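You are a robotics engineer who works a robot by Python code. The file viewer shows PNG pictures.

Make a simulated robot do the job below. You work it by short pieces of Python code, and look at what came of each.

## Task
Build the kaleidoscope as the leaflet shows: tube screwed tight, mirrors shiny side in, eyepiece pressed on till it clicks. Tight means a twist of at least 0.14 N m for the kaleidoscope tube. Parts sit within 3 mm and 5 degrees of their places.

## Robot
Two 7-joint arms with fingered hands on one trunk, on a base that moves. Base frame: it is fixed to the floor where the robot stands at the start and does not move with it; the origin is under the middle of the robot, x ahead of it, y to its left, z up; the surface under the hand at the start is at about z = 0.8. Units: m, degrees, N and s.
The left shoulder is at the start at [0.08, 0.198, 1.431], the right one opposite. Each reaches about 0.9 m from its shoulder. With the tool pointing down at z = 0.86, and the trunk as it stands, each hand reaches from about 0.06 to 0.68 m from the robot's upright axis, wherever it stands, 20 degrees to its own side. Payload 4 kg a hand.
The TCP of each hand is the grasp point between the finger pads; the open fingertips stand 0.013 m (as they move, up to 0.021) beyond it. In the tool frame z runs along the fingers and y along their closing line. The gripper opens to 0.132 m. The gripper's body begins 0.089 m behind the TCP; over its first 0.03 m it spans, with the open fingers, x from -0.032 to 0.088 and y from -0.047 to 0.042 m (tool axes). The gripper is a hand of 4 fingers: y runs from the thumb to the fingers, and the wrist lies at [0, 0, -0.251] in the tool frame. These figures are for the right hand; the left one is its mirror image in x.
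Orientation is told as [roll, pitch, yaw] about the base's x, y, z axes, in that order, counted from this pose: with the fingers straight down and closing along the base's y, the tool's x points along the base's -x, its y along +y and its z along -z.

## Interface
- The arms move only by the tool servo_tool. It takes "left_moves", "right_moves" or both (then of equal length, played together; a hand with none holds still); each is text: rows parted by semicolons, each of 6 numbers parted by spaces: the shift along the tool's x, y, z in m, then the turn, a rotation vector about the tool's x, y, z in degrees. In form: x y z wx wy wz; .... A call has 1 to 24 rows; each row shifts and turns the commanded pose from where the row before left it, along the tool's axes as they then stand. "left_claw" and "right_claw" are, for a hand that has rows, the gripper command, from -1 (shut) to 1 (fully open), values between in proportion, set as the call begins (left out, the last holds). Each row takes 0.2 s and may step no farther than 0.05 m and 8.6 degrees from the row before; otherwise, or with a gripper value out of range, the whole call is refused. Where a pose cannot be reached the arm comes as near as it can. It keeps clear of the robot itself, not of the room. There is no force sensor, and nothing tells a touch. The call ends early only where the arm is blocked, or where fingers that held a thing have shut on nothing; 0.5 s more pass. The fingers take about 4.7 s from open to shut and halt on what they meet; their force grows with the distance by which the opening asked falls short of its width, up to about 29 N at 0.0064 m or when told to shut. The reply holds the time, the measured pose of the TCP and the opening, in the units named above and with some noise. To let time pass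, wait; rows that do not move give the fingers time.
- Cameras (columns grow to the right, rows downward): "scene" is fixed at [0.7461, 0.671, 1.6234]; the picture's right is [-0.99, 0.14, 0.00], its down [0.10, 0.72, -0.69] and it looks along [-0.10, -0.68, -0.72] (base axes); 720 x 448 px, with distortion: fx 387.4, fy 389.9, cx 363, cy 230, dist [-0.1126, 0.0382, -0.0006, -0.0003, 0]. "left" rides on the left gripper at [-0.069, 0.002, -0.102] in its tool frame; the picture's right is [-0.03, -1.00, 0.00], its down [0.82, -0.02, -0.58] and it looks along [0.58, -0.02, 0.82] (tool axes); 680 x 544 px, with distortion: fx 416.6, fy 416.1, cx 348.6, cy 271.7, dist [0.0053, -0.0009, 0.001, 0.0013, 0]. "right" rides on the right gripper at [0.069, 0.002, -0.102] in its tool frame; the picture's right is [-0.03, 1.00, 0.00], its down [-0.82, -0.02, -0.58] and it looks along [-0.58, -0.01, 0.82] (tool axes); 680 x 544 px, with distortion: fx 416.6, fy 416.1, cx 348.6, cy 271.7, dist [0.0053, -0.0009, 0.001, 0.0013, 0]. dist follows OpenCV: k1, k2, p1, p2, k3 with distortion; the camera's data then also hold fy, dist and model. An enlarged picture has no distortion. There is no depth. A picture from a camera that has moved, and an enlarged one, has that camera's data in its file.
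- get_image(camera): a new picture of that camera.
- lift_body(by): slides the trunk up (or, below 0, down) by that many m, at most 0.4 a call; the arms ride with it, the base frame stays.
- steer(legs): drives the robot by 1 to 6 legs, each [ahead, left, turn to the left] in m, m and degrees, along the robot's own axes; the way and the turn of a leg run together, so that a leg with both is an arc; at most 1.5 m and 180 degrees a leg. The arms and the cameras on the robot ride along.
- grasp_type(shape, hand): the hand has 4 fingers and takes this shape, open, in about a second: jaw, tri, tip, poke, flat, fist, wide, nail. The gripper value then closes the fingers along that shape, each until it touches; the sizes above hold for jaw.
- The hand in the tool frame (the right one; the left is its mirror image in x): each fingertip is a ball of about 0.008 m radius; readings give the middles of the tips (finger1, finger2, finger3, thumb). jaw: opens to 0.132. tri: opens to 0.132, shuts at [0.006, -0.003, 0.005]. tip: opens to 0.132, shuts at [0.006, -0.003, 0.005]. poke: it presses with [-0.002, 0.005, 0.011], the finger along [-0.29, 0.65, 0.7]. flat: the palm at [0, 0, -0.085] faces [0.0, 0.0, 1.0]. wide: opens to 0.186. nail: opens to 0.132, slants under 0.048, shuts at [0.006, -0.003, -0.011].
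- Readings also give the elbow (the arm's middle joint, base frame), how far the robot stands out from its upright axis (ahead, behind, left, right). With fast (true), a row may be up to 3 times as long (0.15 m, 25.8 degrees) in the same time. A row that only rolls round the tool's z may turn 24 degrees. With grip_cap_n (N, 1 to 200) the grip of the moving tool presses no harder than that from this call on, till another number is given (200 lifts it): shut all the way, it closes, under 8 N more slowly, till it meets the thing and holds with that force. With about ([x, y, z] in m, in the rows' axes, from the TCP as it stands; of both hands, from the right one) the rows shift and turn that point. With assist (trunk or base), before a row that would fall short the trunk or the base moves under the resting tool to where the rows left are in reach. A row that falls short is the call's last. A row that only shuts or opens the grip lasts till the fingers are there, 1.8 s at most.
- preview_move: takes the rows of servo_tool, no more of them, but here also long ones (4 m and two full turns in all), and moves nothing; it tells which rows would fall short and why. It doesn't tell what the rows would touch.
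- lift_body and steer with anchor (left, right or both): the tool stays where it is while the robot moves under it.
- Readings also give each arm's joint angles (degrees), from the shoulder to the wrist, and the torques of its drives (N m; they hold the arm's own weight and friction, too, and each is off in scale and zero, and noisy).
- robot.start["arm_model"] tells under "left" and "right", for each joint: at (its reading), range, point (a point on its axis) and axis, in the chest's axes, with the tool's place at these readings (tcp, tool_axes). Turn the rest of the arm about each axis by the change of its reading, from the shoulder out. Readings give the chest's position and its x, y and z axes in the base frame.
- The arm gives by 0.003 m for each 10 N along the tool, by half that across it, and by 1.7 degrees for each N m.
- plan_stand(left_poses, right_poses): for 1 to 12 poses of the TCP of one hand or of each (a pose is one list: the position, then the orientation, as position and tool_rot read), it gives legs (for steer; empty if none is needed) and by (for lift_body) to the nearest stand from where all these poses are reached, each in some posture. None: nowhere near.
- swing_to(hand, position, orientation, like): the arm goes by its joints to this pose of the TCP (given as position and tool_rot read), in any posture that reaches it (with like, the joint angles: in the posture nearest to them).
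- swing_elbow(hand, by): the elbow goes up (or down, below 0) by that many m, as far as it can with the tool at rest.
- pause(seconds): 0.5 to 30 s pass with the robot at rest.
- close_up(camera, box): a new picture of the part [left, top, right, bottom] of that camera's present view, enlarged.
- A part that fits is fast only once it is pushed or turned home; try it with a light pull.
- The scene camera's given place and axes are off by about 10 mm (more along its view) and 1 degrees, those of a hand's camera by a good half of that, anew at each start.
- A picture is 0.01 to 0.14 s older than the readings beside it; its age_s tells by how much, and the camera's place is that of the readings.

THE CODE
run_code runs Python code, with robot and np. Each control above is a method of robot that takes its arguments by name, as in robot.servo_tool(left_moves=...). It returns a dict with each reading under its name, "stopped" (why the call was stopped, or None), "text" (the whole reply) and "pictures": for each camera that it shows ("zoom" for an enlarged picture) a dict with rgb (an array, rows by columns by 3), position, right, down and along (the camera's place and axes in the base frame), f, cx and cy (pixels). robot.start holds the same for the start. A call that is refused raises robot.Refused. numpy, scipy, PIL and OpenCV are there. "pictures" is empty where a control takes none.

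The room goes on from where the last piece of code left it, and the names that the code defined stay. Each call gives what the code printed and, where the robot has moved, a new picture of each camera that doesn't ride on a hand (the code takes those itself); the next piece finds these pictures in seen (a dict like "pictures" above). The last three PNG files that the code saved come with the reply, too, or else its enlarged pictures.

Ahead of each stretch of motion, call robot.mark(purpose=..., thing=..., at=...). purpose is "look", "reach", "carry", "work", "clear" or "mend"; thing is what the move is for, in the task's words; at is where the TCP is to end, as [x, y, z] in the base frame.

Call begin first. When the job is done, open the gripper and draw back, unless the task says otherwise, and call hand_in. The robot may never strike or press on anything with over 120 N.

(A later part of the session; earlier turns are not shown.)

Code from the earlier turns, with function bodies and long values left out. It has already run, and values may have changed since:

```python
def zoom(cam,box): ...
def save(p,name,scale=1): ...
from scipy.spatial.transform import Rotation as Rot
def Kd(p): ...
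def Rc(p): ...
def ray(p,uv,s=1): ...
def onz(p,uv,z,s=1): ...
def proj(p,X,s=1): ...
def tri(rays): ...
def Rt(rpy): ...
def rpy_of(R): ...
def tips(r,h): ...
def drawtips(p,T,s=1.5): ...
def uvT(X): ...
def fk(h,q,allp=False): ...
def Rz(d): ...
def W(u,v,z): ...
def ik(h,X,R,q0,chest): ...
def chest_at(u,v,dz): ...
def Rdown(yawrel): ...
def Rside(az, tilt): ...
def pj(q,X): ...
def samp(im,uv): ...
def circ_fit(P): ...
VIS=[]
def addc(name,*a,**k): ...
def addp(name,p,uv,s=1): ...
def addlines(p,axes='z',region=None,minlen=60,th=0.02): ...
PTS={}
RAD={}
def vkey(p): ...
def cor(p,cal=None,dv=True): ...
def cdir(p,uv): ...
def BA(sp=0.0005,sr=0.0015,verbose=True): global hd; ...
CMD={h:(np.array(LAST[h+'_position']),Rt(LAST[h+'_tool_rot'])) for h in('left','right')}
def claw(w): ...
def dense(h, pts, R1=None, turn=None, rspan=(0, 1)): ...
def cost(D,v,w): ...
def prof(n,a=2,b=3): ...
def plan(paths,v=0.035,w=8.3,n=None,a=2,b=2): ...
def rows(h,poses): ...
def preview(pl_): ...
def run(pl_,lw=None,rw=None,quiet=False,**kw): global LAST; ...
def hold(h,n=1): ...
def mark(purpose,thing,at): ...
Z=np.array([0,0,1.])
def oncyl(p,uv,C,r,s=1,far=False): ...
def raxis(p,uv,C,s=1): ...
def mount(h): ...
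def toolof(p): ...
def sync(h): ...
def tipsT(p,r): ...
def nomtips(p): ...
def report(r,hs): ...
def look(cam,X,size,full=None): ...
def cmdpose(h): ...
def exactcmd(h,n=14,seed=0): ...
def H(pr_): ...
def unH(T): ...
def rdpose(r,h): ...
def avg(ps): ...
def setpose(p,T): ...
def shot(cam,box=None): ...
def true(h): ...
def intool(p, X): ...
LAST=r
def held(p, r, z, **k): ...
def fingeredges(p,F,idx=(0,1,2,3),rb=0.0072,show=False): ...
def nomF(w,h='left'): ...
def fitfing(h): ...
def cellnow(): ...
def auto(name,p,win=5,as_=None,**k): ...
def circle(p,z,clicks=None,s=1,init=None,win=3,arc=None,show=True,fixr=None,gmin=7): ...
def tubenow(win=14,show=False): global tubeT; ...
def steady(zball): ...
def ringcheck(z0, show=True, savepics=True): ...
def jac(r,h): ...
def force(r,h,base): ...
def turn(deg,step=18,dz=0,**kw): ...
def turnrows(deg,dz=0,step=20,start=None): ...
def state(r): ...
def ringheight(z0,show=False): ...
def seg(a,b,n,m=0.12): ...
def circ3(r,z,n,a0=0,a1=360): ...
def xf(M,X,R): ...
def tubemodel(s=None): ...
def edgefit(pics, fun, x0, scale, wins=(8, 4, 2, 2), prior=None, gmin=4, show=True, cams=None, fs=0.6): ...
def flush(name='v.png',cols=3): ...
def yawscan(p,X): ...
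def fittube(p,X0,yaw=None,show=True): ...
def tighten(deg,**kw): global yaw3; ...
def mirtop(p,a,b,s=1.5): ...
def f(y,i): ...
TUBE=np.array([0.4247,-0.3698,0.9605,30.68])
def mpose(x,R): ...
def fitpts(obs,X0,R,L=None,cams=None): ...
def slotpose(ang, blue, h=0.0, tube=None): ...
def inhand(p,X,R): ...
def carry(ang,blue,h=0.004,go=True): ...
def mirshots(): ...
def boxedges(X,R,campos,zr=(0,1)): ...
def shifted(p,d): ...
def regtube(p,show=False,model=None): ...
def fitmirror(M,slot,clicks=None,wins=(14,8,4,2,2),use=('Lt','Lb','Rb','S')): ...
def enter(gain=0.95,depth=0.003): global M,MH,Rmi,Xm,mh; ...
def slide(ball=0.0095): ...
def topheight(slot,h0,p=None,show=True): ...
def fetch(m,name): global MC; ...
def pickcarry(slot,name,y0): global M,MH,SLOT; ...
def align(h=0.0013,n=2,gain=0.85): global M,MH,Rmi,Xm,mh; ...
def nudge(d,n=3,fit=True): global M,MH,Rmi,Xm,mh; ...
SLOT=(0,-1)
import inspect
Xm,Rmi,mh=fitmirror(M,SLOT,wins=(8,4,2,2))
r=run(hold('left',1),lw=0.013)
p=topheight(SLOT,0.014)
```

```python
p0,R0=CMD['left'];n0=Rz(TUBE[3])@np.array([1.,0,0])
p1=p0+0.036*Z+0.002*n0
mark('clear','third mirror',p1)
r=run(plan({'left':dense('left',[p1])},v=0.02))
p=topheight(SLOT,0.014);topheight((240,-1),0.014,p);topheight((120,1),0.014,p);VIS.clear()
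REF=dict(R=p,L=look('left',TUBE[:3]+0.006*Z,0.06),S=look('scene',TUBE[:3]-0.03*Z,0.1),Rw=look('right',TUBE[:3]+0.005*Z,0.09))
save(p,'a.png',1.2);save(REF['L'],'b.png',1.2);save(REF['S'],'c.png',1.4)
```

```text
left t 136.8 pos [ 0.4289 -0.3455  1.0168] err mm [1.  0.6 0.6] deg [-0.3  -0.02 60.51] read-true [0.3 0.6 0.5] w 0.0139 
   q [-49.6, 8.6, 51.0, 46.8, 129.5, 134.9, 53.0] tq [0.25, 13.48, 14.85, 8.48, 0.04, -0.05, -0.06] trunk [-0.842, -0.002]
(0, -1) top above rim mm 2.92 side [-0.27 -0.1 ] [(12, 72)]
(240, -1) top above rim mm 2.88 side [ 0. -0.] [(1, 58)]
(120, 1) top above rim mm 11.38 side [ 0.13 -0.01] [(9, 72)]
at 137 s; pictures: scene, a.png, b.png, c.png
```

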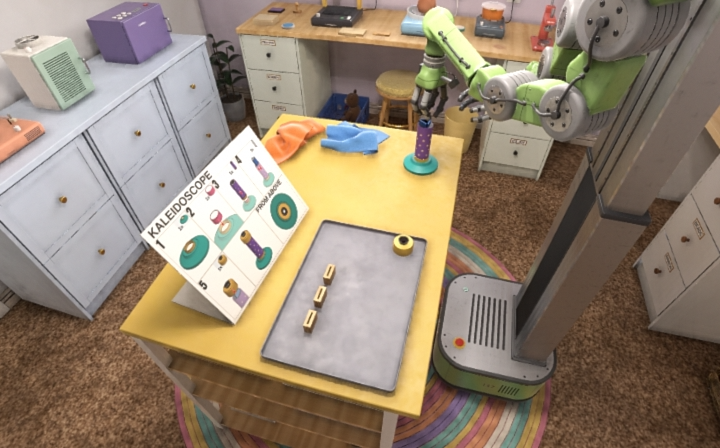

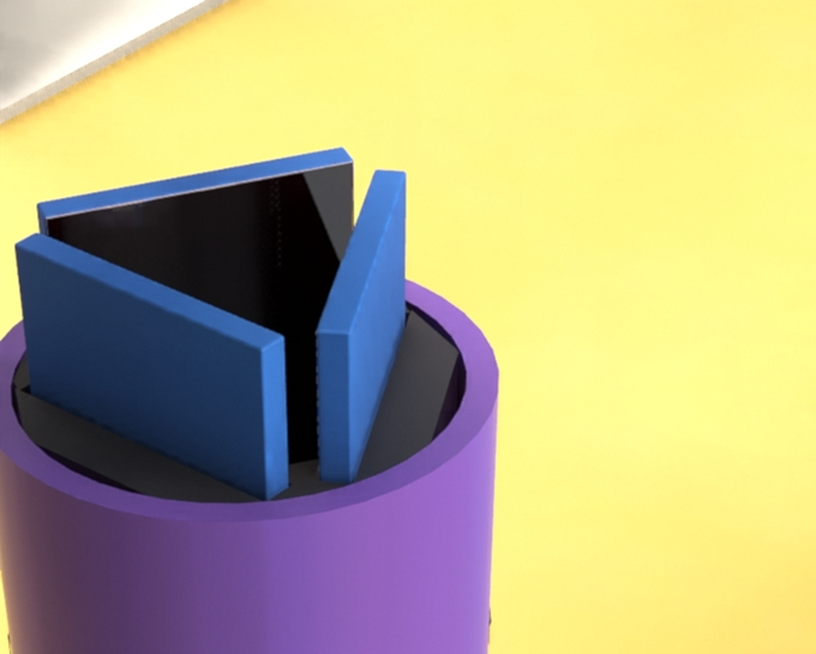

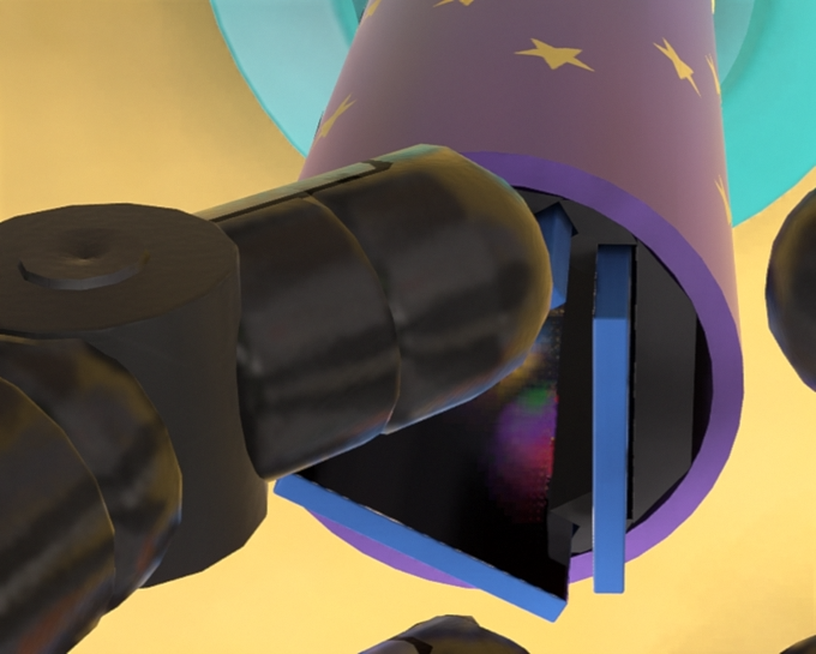

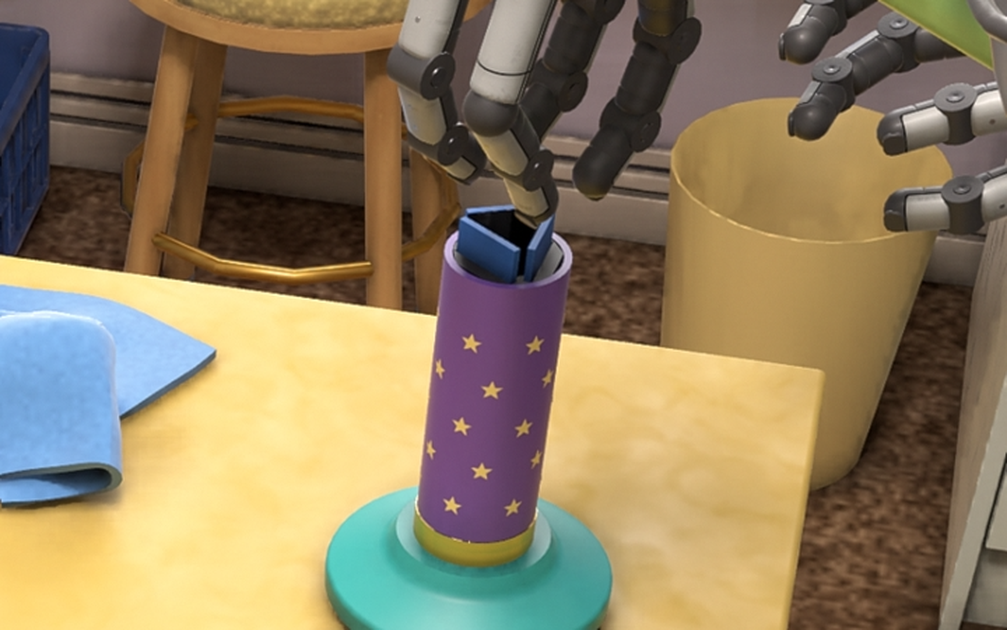

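```python
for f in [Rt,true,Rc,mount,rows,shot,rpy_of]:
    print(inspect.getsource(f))
import types
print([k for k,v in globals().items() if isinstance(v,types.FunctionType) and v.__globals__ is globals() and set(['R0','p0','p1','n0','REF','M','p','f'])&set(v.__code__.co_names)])
R0=np.diag([-1.,1,-1])
print(LAST['right_position'],LAST['right_tool_rot'],LAST['right_joint angles'],LAST['left_elbow'])
```

```text
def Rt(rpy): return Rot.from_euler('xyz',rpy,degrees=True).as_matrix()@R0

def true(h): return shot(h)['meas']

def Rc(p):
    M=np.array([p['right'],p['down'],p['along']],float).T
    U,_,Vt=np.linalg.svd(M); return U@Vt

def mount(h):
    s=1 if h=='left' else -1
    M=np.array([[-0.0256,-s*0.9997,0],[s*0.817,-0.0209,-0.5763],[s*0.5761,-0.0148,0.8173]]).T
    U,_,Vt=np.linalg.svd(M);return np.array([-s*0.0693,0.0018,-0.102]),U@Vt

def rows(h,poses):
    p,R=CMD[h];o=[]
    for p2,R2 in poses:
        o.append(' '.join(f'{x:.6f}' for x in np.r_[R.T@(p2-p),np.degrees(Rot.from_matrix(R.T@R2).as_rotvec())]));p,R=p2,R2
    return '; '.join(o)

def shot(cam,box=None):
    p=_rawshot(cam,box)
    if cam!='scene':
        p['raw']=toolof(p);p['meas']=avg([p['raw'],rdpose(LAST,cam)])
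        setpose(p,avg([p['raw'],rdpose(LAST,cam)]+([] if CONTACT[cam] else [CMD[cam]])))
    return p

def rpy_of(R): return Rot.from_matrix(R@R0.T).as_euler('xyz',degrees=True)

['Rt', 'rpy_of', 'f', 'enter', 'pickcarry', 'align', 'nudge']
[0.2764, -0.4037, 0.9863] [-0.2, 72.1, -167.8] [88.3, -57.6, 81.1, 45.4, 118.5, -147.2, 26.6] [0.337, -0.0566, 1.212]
at 137 s; pictures: none, as the robot has not moved
```

```python
report(LAST,['left'])
pp=topheight(SLOT,0.014);topheight((240,-1),0.014,pp);topheight((120,1),0.014,pp);flush()
REF=dict(R=pp,L=look('left',TUBE[:3]+0.006*Z,0.06),S=look('scene',TUBE[:3]-0.04*Z,0.1),Rw=look('right',TUBE[:3]+0.005*Z,0.09),Rf=shot('right'))
save(REF['Rf'],'a.png',1.4)
EY=PTS['eyeT'].copy();Rg=Rt([0,0,92]);pg=np.r_[EY[:2],0.8245];pa=CMD['left'][0]
ph=pg+0.04*Z
Pq=plan({'left':dense('left',[pa+np.array([0.012,0.04,0.014]),np.r_[pg[:2]+[-0.004,-0.012],1.0],np.r_[pg[:2],0.91],ph],Rg,rspan=(0.05,0.8))},v=0.04,a=3,b=3)
preview(Pq);print(np.array([x[0] for x in Pq['left']]))
```

```text
left t 136.8 pos [ 0.4289 -0.3455  1.0168] err mm [1.  0.6 0.6] deg [-0.15  0.03  0.23] read-true [0.3 0.6 0.5] w 0.0139 
   q [-49.6, 8.6, 51.0, 46.8, 129.5, 134.9, 53.0] tq [0.25, 13.48, 14.85, 8.48, 0.04, -0.05, -0.06] trunk [-0.842, -0.002]
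(0, -1) top above rim mm 12.66 side [0.27 0.06] [(30, 72)]
(240, -1) top above rim mm 12.69 side [-0.07  0.05] [(60, 72)]
(120, 1) top above rim mm 12.84 side [ 0.07 -0.39] [(51, 72)]
{'left': 15} every row is in reach
left fingertips at the last pose, as now bent (base frame): [[0.546, 0.01, 0.859], [0.548, -0.026, 0.859], [0.577, -0.025, 0.859], [0.575, 0.012, 0.859]]
[[ 0.4308 -0.3371  1.0187]
 [ 0.4371 -0.3188  1.0215]
 [ 0.4474 -0.2914  1.0229]
 [ 0.4615 -0.255   1.0223]
 [ 0.476  -0.2188  1.0202]
 [ 0.4907 -0.1827  1.0171]
 [ 0.5055 -0.1467  1.0133]
 [ 0.5202 -0.1109  1.0079]
 [ 0.5347 -0.0755  0.9999]
 [ 0.5486 -0.0414  0.987 ]
 [ 0.5593 -0.0148  0.9617]
 [ 0.5611 -0.0096  0.923 ]
 [ 0.5617 -0.0077  0.8938]
 [ 0.5619 -0.0072  0.8743]
 [ 0.5619 -0.0071  0.8645]]
at 137 s; pictures: scene, v.png, a.png
```

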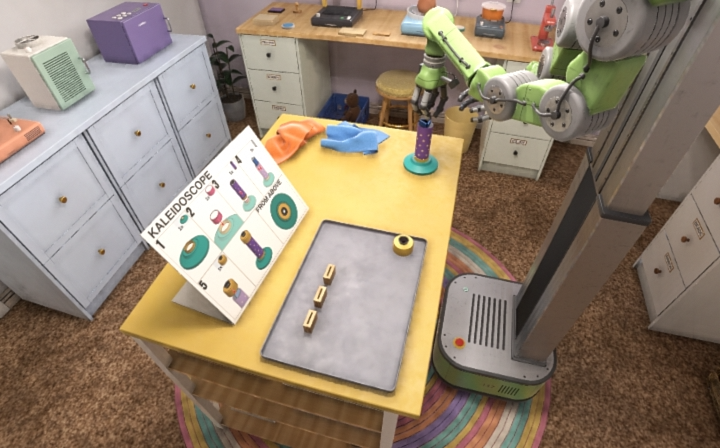

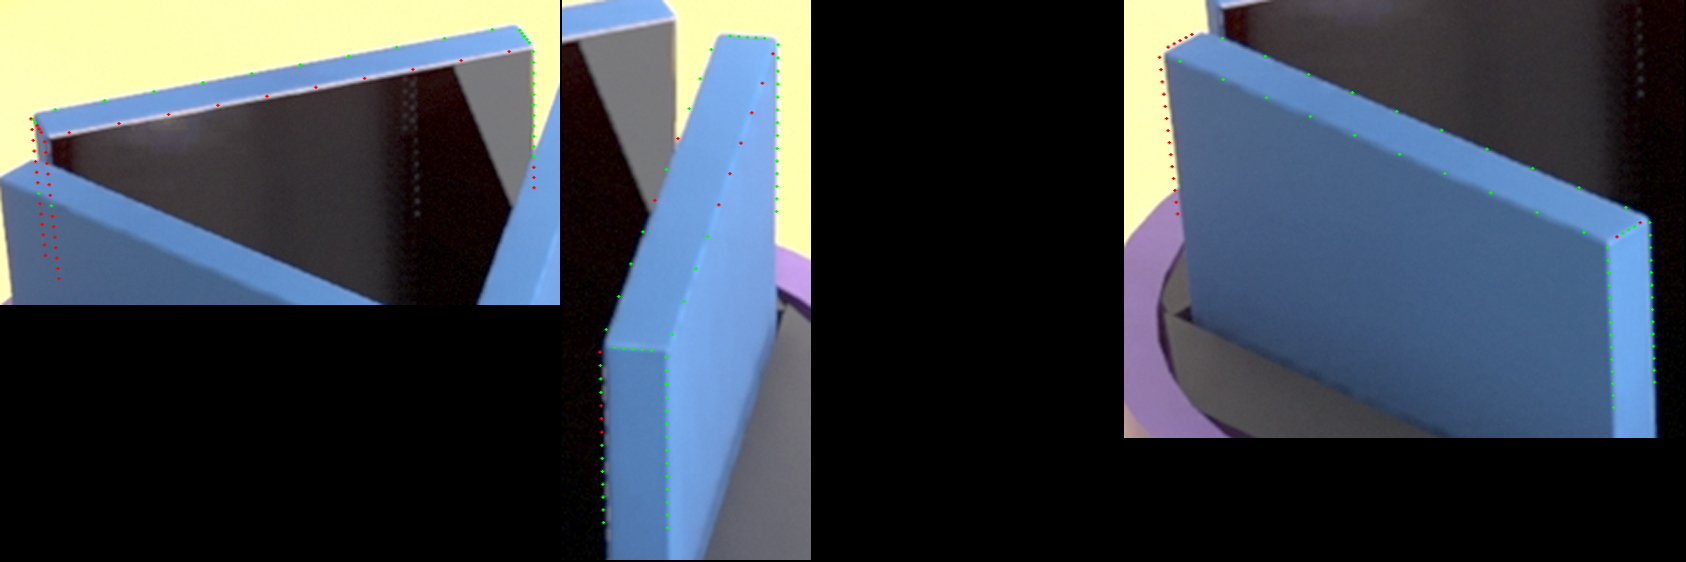

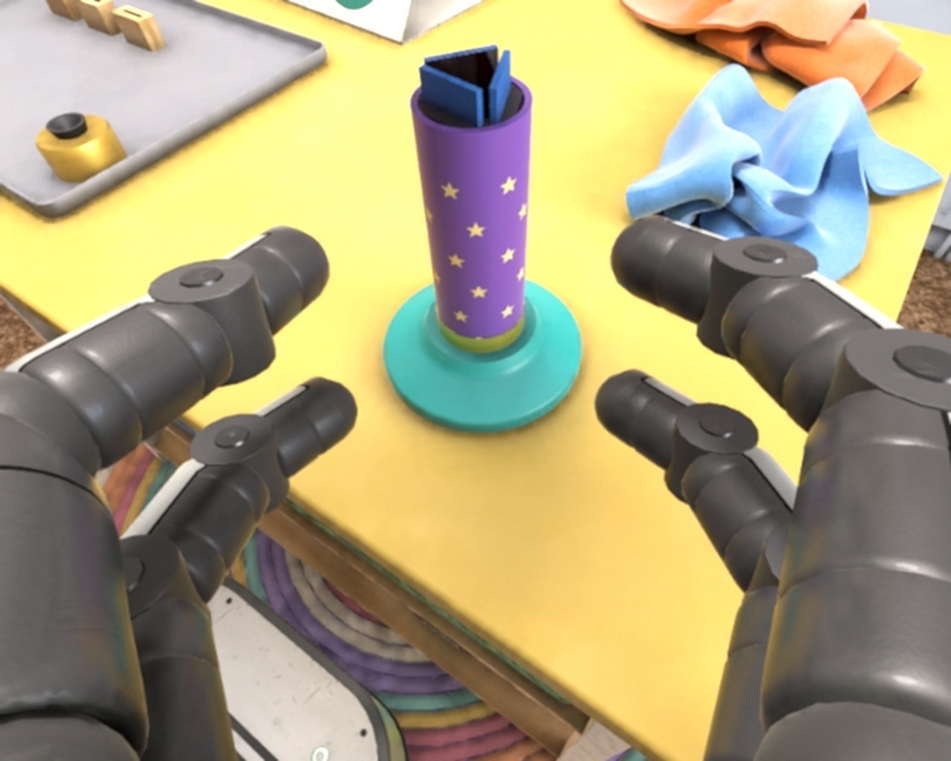

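```python
Pq=plan({'left':dense('left',[pa+np.array([0.02,0.055,0.006]),np.r_[pg[:2]+[-0.004,-0.012],0.955],np.r_[pg[:2],0.895],ph],Rg,rspan=(0.05,0.8))},v=0.038,a=3,b=3)
mark('reach','eyepiece',pg)
r=run(Pq,lw=0.066);print(r['left_fingertips'])
e1=look('left',EY-0.012*Z,0.085);save(e1,'a.png',1.4)
c1=circle(e1,EY[2],init=[EY[0],EY[1],0.026],win=8);c2=circle(e1,PTS['cup'][2],init=[EY[0],EY[1],0.0145],win=8);flush()
for c in (c1,c2): print(c['C'],c['r'],c['n'])
```

```text
left t 140.9 pos [ 0.5613 -0.0077  0.8649] err mm [-0.6 -0.6  0.4] deg [ 0.04 -0.1   0.06] read-true [-0.3  0.3  0.3] w 0.0655 
   q [-2.3, -34.9, 59.2, 63.9, 145.9, 106.8, -6.7] tq [-0.12, 4.85, 12.29, 8.78, 0.02, -0.01, -0.03] trunk [-0.842, -0.002]
[[-0.0179, 0.0412, 0.0046], [0.0178, 0.041, 0.0041], [0.0179, -0.04, 0.0059], [-0.0187, -0.0413, 0.0048]]
[ 0.5619 -0.0066  0.8322] 0.025976854093036787 169
[ 0.5619 -0.0066  0.8402] 0.014429236719759096 179
at 141 s; pictures: scene, a.png, v.png
```

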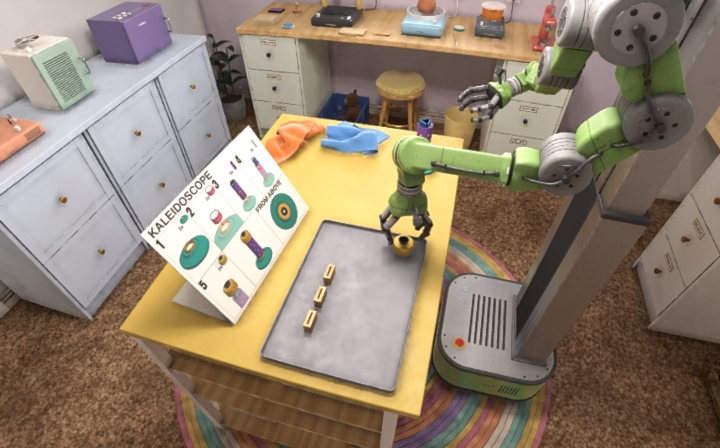

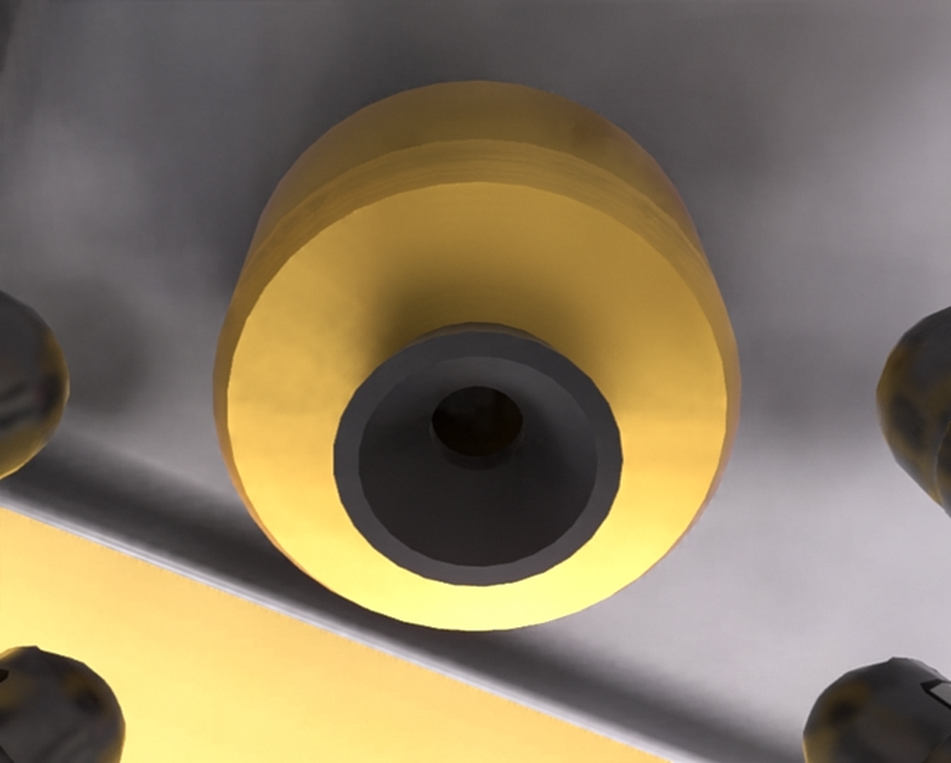

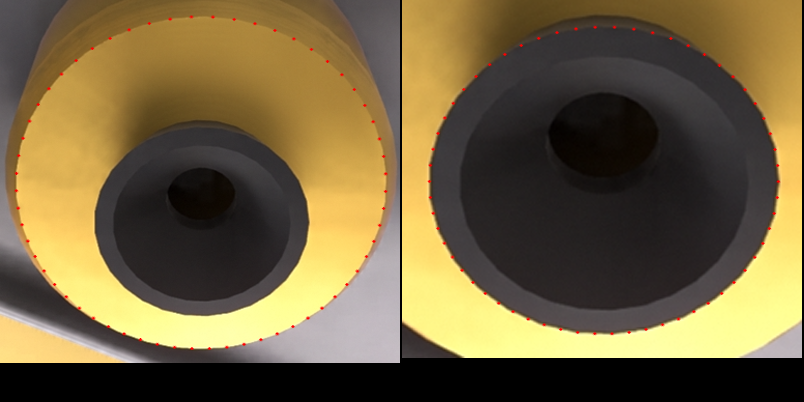

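```python
EY=c1['C'].copy()
e2=look('right',EY-0.012*Z,0.08);e3=look('scene',EY-0.012*Z,0.08);save(e2,'a.png',1.4)
def eyemodel(X,R,cam,g,parts=('top','cup','sh','bot','sil')):
    # frame: origin at the flat top's centre, z up
    c=R.T@(cam-X);az=np.degrees(np.arctan2(c[1],c[0]));d=np.hypot(*c[:2]);al=np.degrees(np.arccos(min(g['r']/d,1)));o=[]
    if 'top' in parts:o.append(circ3(g['rt'],0,48,az-140,az+140))
    if 'cup' in parts:o.append(circ3(g['rc'],g['hc'],36))
    if 'sh' in parts:o.append(circ3(g['r'],-g['zs'],20,az-al,az+al))
    if 'bot' in parts:o.append(circ3(g['rb'],-g['zb'],36,az-al+3,az+al))
    if 'sil' in parts:
        for s in(-1,1):
            u=Rz(az+s*al)@np.array([g['r'],0,0]);o.append(seg(u-g['zs']*Z,u-g['zb']*Z,12))
    return xf(np.vstack(o),X,R)
EG=dict(rt=0.02598,rc=0.01443,hc=0.008,r=0.028,zs=0.004,rb=0.028,zb=0.028)
pics=[e1,e2,e3];qs=[cor(p_) for p_ in pics]
def fn(x,i):
    g=dict(EG,r=x[0],zs=x[1],rb=x[0],zb=x[2]);return eyemodel(x[3+3*i:6+3*i],np.eye(3),qs[i]['position'],g,parts=('top','cup','sh','bot','sil') if i==0 else ('top','cup','bot','sil'))
x,st=edgefit(pics,fn,np.r_[0.028,0.004,0.028,EY,EY,EY],[1e-3]*12,wins=(14,8,4,2,2),prior=lambda y:(y[3:]-np.r_[EY,EY,EY])*700)
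print(x.round(5),st);flush()
```

```text
[ 0.028   0.0066  0.0279  0.5619 -0.0066  0.8322  0.5617 -0.0057  0.8323  0.5619 -0.0076  0.8319] [(157, 164), (100, 144), (139, 144)]
at 141 s; pictures: a.png, v.png
```

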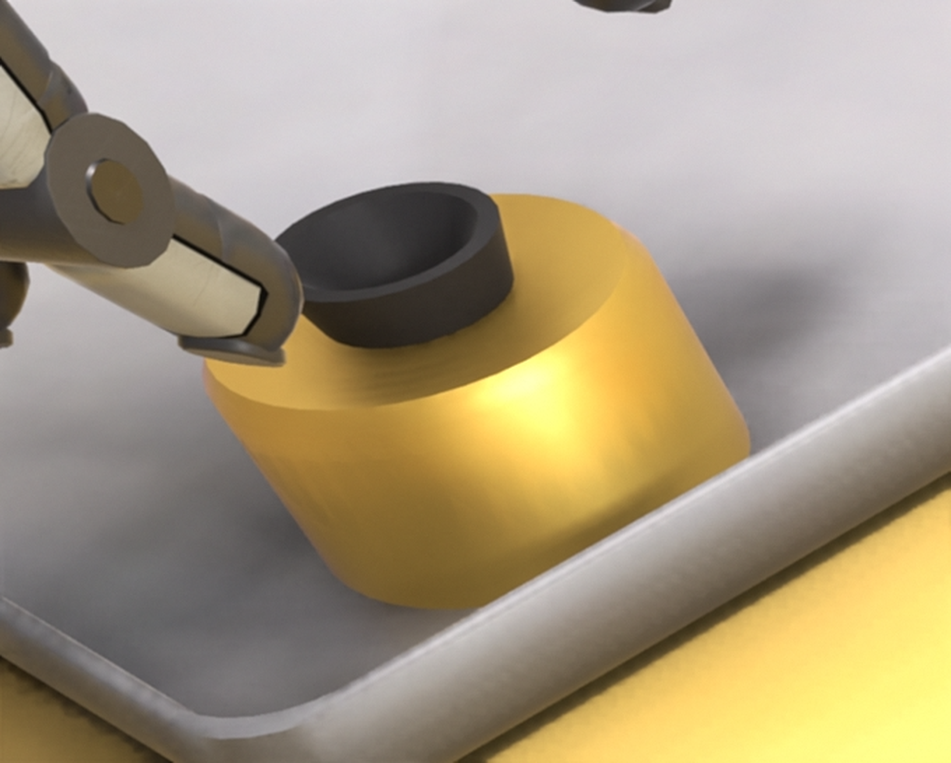

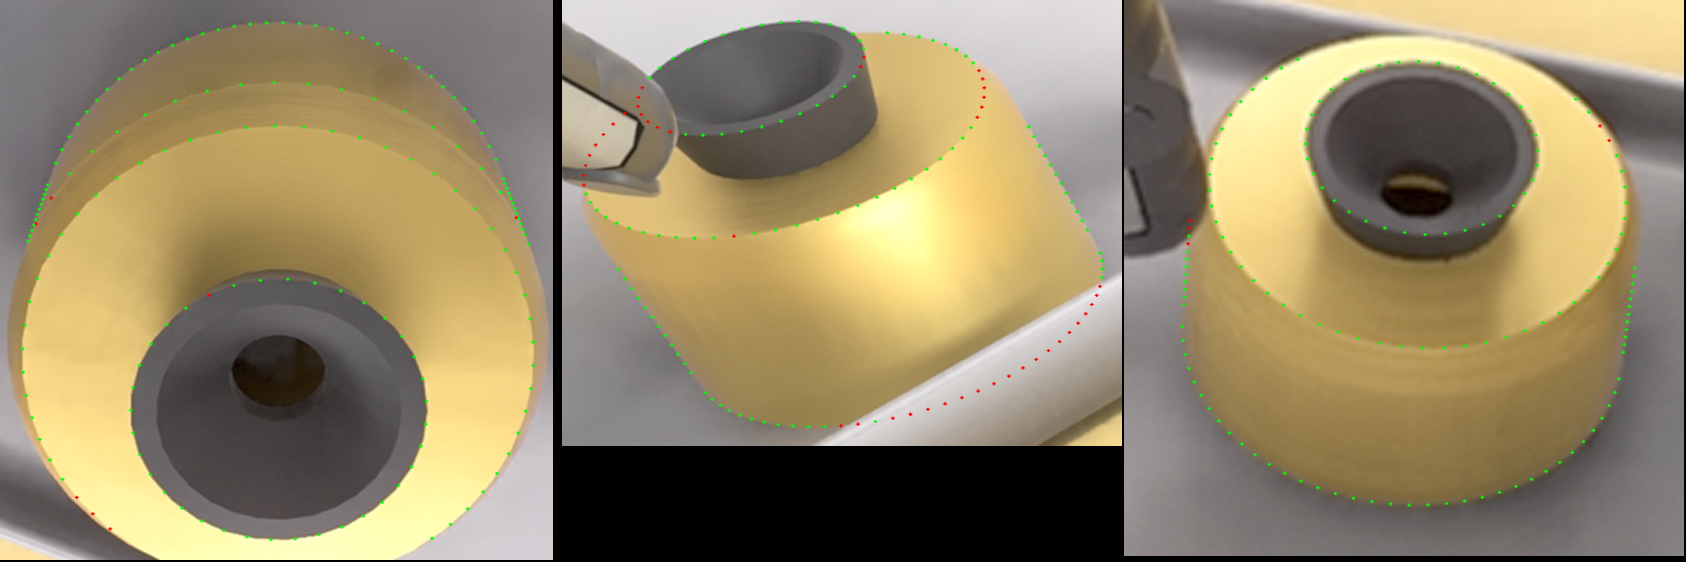

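```python
EG.update(r=0.028,rb=0.028,zs=0.0066,zb=0.028)
q=cor(e1);A=onz(q,(100,535),0.812,1.4);B=onz(q,(600,745),0.812,1.4);nn=np.cross(B-A,Z);nn/=np.linalg.norm(nn);nn*=np.sign(nn@(A-EY));drim=nn@(A-EY)
reach_=max(nn@(Rg@np.array([sx*0.024,sy*(0.029+0.008+0.012),0])) for sx in(-1,1) for sy in(-1,1));print(drim,reach_)
if drim-0.0015>reach_:
    pg=np.r_[EY[:2]+[0.0003,0.0003],0.8232]
    mark('reach','eyepiece',pg)
    r=run(plan({'left':dense('left',[pg])},v=0.014),lw=0.058);print(r['left_fingertips'])
    e4=look('left',EY-0.012*Z,0.095);save(e4,'a.png',1.2);save(look('right',EY-0.012*Z,0.09),'b.png',1.2)
    X,c=held(e4,EG['rt'],EY[2],init=[EY[0],EY[1],0.026],win=12);print(intool(e4,X));VIS.clear()
```

```text
0.04504570888863193 0.043719122314436046
at 141 s; pictures: none, as the robot has not moved
```

```python
Rg=Rt([0,0,84])
print(max(nn@(Rg@np.array([sx*0.024,sy*(0.029+0.008+0.012),0])) for sx in(-1,1) for sy in(-1,1)))
pg=np.r_[EY[:2]+[0.0003,0.0003],0.8232]
mark('reach','eyepiece',pg)
r=run(plan({'left':dense('left',[pg],Rg,rspan=(0,0.75))},v=0.014),lw=0.058);print(r['left_fingertips'])
e4=look('left',EY-0.012*Z,0.095);save(e4,'a.png',1.2);save(look('right',EY-0.012*Z,0.09),'b.png',1.2)
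X,c=held(e4,EG['rt'],EY[2],init=[EY[0],EY[1],0.026],win=12);print(intool(e4,X));VIS.clear()
```

```text
0.038750467895744836
left t 142.3 pos [ 0.5612 -0.0063  0.8235] err mm [-1.   0.1  0.3] deg [0.12 0.16 0.3 ] read-true [-0.2 -0.2 -0.4] w 0.0583 
   q [-2.0, -30.3, 53.2, 59.3, 149.5, 98.9, -11.1] tq [0.31, 4.41, 11.68, 9.17, 0.14, -0.19, -0.03] trunk [-0.842, -0.002]
[[-0.0183, 0.0374, 0.0062], [0.0183, 0.0378, 0.0047], [0.0184, -0.0371, 0.0049], [-0.0193, -0.0378, 0.0047]]
[ 0.0001 -0.0001 -0.0095]
at 142 s; pictures: scene, a.png, b.png
```

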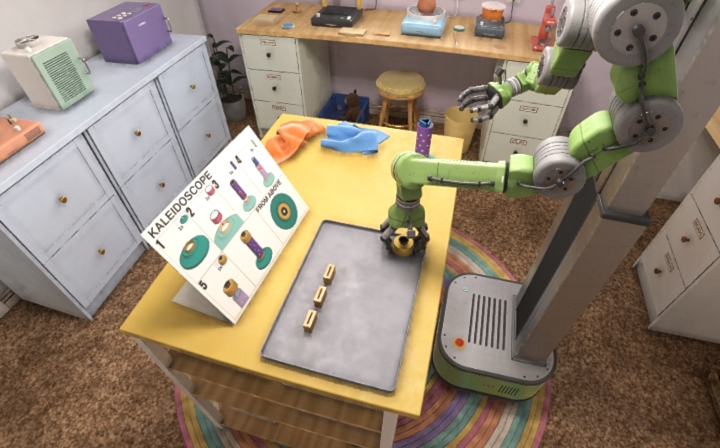

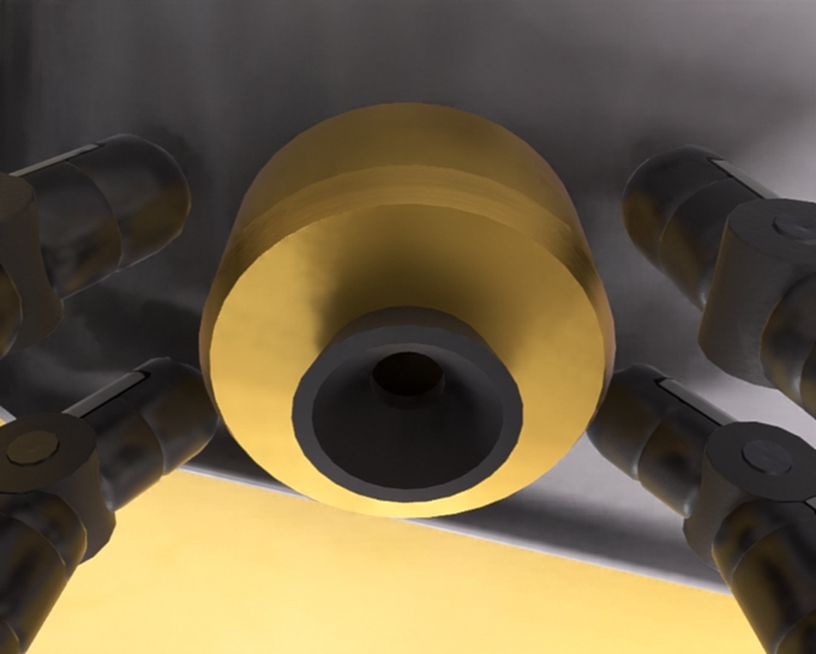

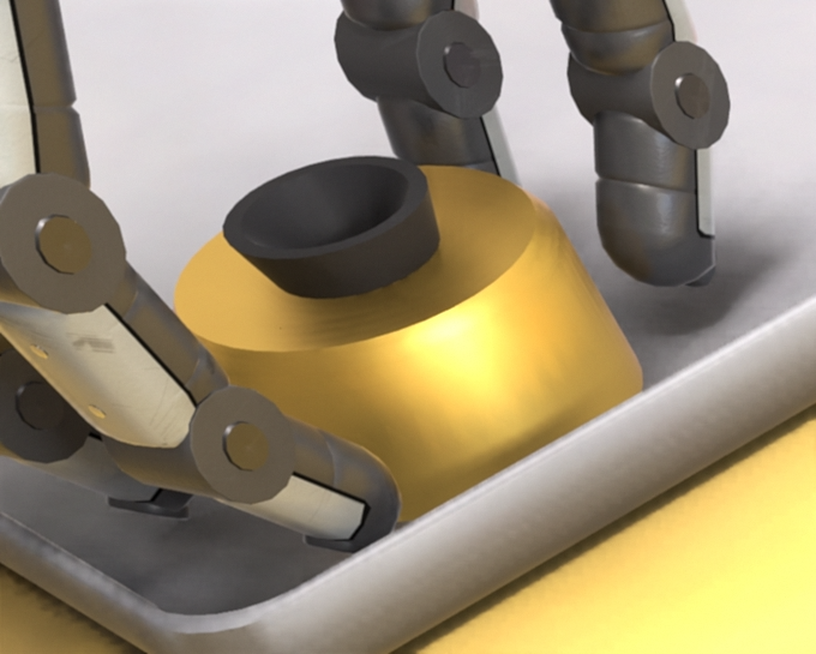

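```python
r=run(hold('left',1),lw=0.0,grip_cap_n=200);print(r['left_fingertips'])
e4=look('left',EY-0.012*Z,0.095);save(e4,'a.png',1.2);save(look('right',EY-0.012*Z,0.09),'b.png',1.2)
def eyeinhand(p,EH0,wins=(14,8,4,2,2),show=True):
    q=cor(p);X0,Ra=unH(H(toolof(p))@EH0)
    po=lambda x:(x[:3],Rot.from_rotvec(np.radians([x[3],x[4],0])).as_matrix()@Ra)
    E=eyemodel(np.zeros(3),np.eye(3),Ra.T@(q['position']-X0),EG,('top','cup','sh','bot'))
    x,st=edgefit([p],lambda x,i:xf(E,*po(x)),np.r_[X0,0,0],[1e-3]*3+[1,1],wins=wins,show=show,gmin=3)
    eh=inhand(p,*po(x));print('eyepiece top in tool mm',(eh[:3,3]*1e3).round(2),'lean deg',np.degrees(eh[:2,2]).round(2),'world lean',np.degrees(po(x)[1][:2,2]).round(2),st);return eh
EH=H((np.array([0,0,-0.0095]),np.diag([-1.,1,-1])))
EH=eyeinhand(e4,EH);flush()
```

```text
left t 143.8 pos [ 0.561  -0.0062  0.8234] err mm [-1.2  0.1  0.2] deg [0.1  0.16 0.32] read-true [-0.2 -0.3 -0.5] w 0.0396 
   q [-2.0, -30.4, 53.2, 59.3, 149.6, 98.9, -11.0] tq [0.62, 4.83, 12.32, 8.84, 0.11, -0.07, -0.08] trunk [-0.842, -0.002]
[[-0.0183, 0.0259, 0.0036], [0.0173, 0.0264, 0.0052], [0.0178, -0.0275, 0.0038], [-0.0201, -0.0253, 0.0034]]
eyepiece top in tool mm [ -0.16   0.28 -10.66] lean deg [0.05 0.07] world lean [ 0.03 -0.11] [(125, 140)]
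at 144 s; pictures: scene, a.png, b.png, v.png
```

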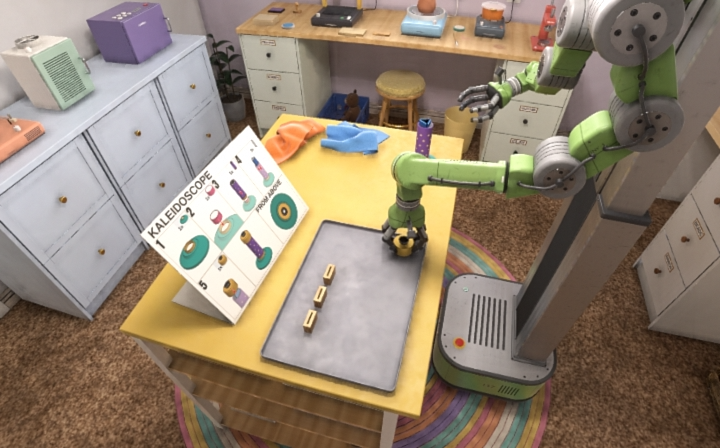

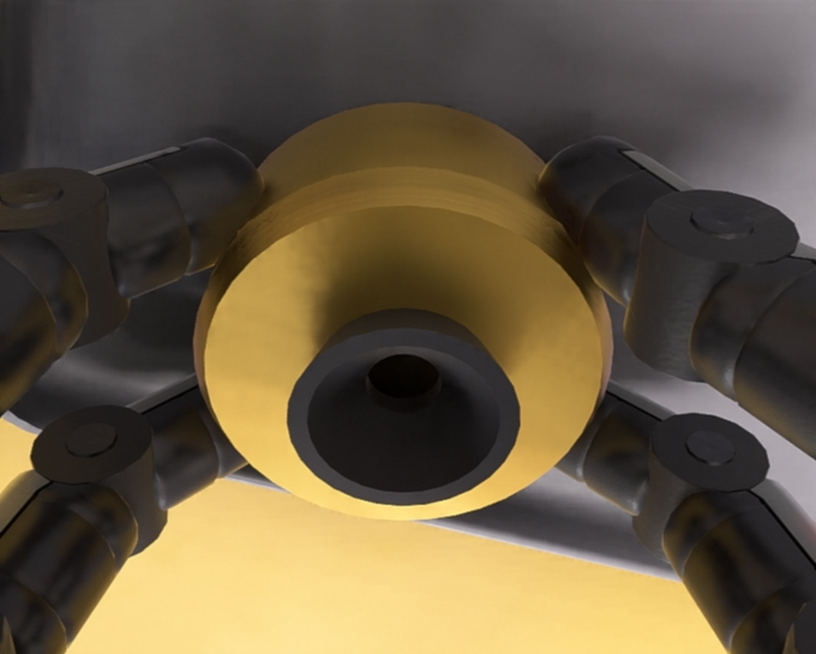

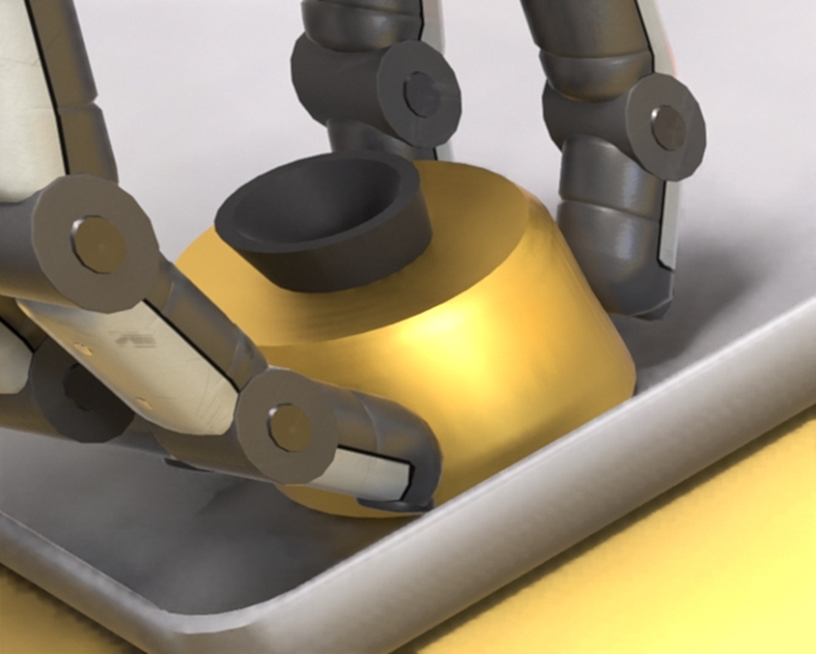

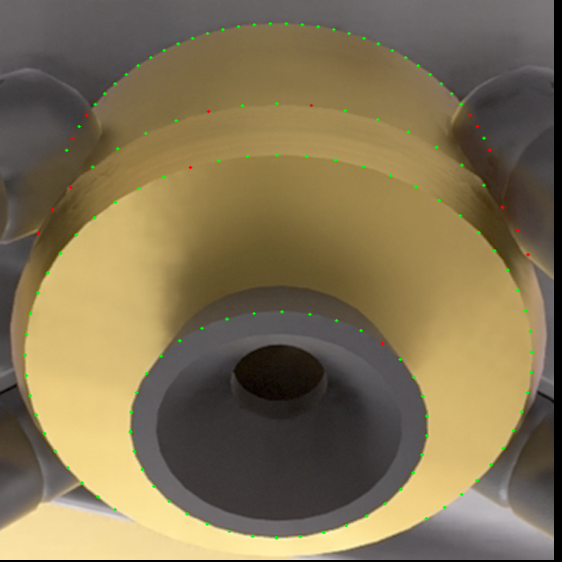

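```python
mark('carry','eyepiece',TUBE[:3]+0.006*Z)
r=run(plan({'left':dense('left',[CMD['left'][0]+0.028*Z])},v=0.012));print(r['left_fingertips'])
Xe=(H(CMD['left'])@EH)[:3,3]
e4=look('left',Xe-0.012*Z,0.095);save(look('right',Xe-0.012*Z,0.09),'b.png',1.2)
EH=eyeinhand(e4,EH);flush()
```

```text
left t 145.2 pos [ 0.562  -0.006   0.8507] err mm [-0.2  0.3 -0.5] deg [ 0.1  -0.01  0.4 ] read-true [0.2 0.5 0.4] w 0.0394 
   q [-1.9, -33.4, 57.3, 62.2, 147.1, 104.3, -13.5] tq [0.58, 4.98, 12.24, 8.91, -0.05, 0.0, -0.06] trunk [-0.842, -0.002]
[[-0.0183, 0.0259, 0.0036], [0.0173, 0.0264, 0.0052], [0.0178, -0.0275, 0.0038], [-0.0196, -0.025, 0.0041]]
eyepiece top in tool mm [ -0.06   0.35 -10.64] lean deg [0.02 0.15] world lean [-0.16 -0.07] [(128, 140)]
at 145 s; pictures: scene, b.png, v.png
```

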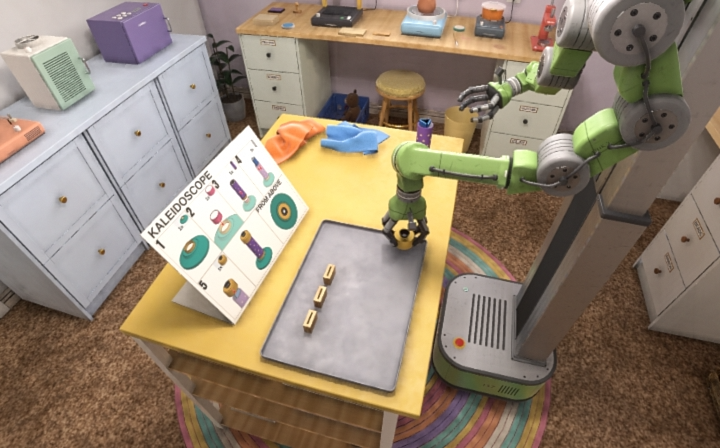

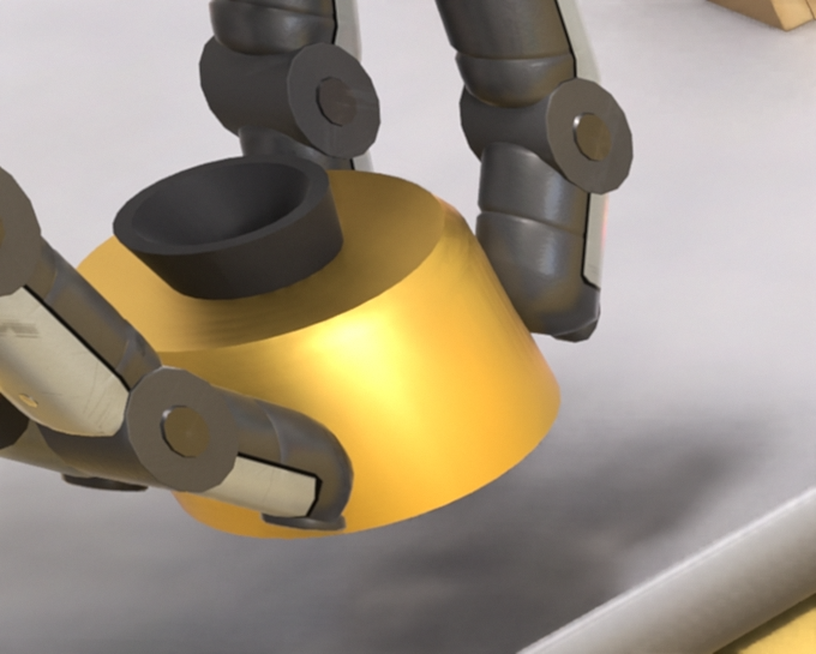

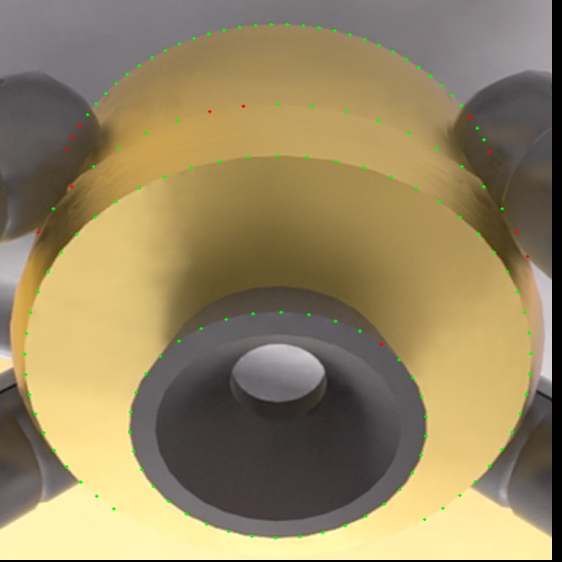

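```python
Rp=Rt([0,0,100])
def tcp_for(h,R=None):
    # TCP place with the eyepiece's bottom h above the tube's rim
    R=Rp if R is None else R;return TUBE[:3]+(h+EG['zb'])*Z-R@EH[:3,3]
pe=tcp_for(0.005);pa=CMD['left'][0];dxy=pe-pa;dxy[2]=0
Pq=plan({'left':dense('left',[pa+0.06*Z+0.02*dxy,np.r_[(pa+0.55*dxy)[:2],1.045],np.r_[pe[:2],1.05],np.r_[pe[:2],1.0],pe],Rp,rspan=(0.05,0.75))},v=0.032,a=3,b=7)
preview(Pq);print(np.array([x[0] for x in Pq['left']])[-10:])
mark('carry','eyepiece',pe)
r=run(Pq);print(r['left_fingertips'])
def eyeshots():
    Xe=(H(CMD['left'])@EH)[:3,3];f=shot('left')
    return dict(L=look('left',Xe-0.012*Z,0.095,f),Lw=look('left',Xe-0.06*Z,0.17,f),R=look('right',TUBE[:3]-0.002*Z,0.075),S=look('scene',TUBE[:3]-0.03*Z,0.1))
ES=eyeshots();EH=eyeinhand(ES['L'],EH,show=False);save(ES['Lw'],'a.png',1.3);save(ES['R'],'b.png',1.3);save(ES['S'],'c.png',1.4)
```

```text
{'left': 22} every row is in reach
left fingertips at the last pose, as now bent (base frame): [[0.396, -0.356, 0.978], [0.401, -0.392, 0.979], [0.455, -0.383, 0.979], [0.446, -0.346, 0.979]]
[[ 0.466  -0.2614  1.045 ]
 [ 0.4553 -0.2897  1.0475]
 [ 0.4445 -0.3181  1.0474]
 [ 0.4352 -0.3429  1.0446]
 [ 0.4276 -0.3629  1.0372]
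 [ 0.4251 -0.3698  1.0209]
 [ 0.4251 -0.3698  1.0057]
 [ 0.4251 -0.3698  0.9943]
 [ 0.4251 -0.3698  0.9867]
 [ 0.4251 -0.3698  0.9829]]
left t 150.1 pos [ 0.4251 -0.3696  0.9816] err mm [ 0.1  0.2 -1.2] deg [0.1  0.1  0.05] read-true [-0.4 -0.2 -0.2] w 0.0394 
   q [-50.6, 16.2, 40.7, 43.4, 136.3, 124.9, 39.8] tq [-0.21, 14.33, 14.69, 9.25, 0.18, -0.12, 0.02] trunk [-0.842, -0.002]
[[-0.0183, 0.0259, 0.0036], [0.0173, 0.0264, 0.0052], [0.0178, -0.0275, 0.0038], [-0.0196, -0.025, 0.0041]]
eyepiece top in tool mm [ -0.06   0.34 -10.64] lean deg [-0.06  0.13] world lean [-0.07 -0.03] [(127, 140)]
at 150 s; pictures: scene, a.png, b.png, c.png
```

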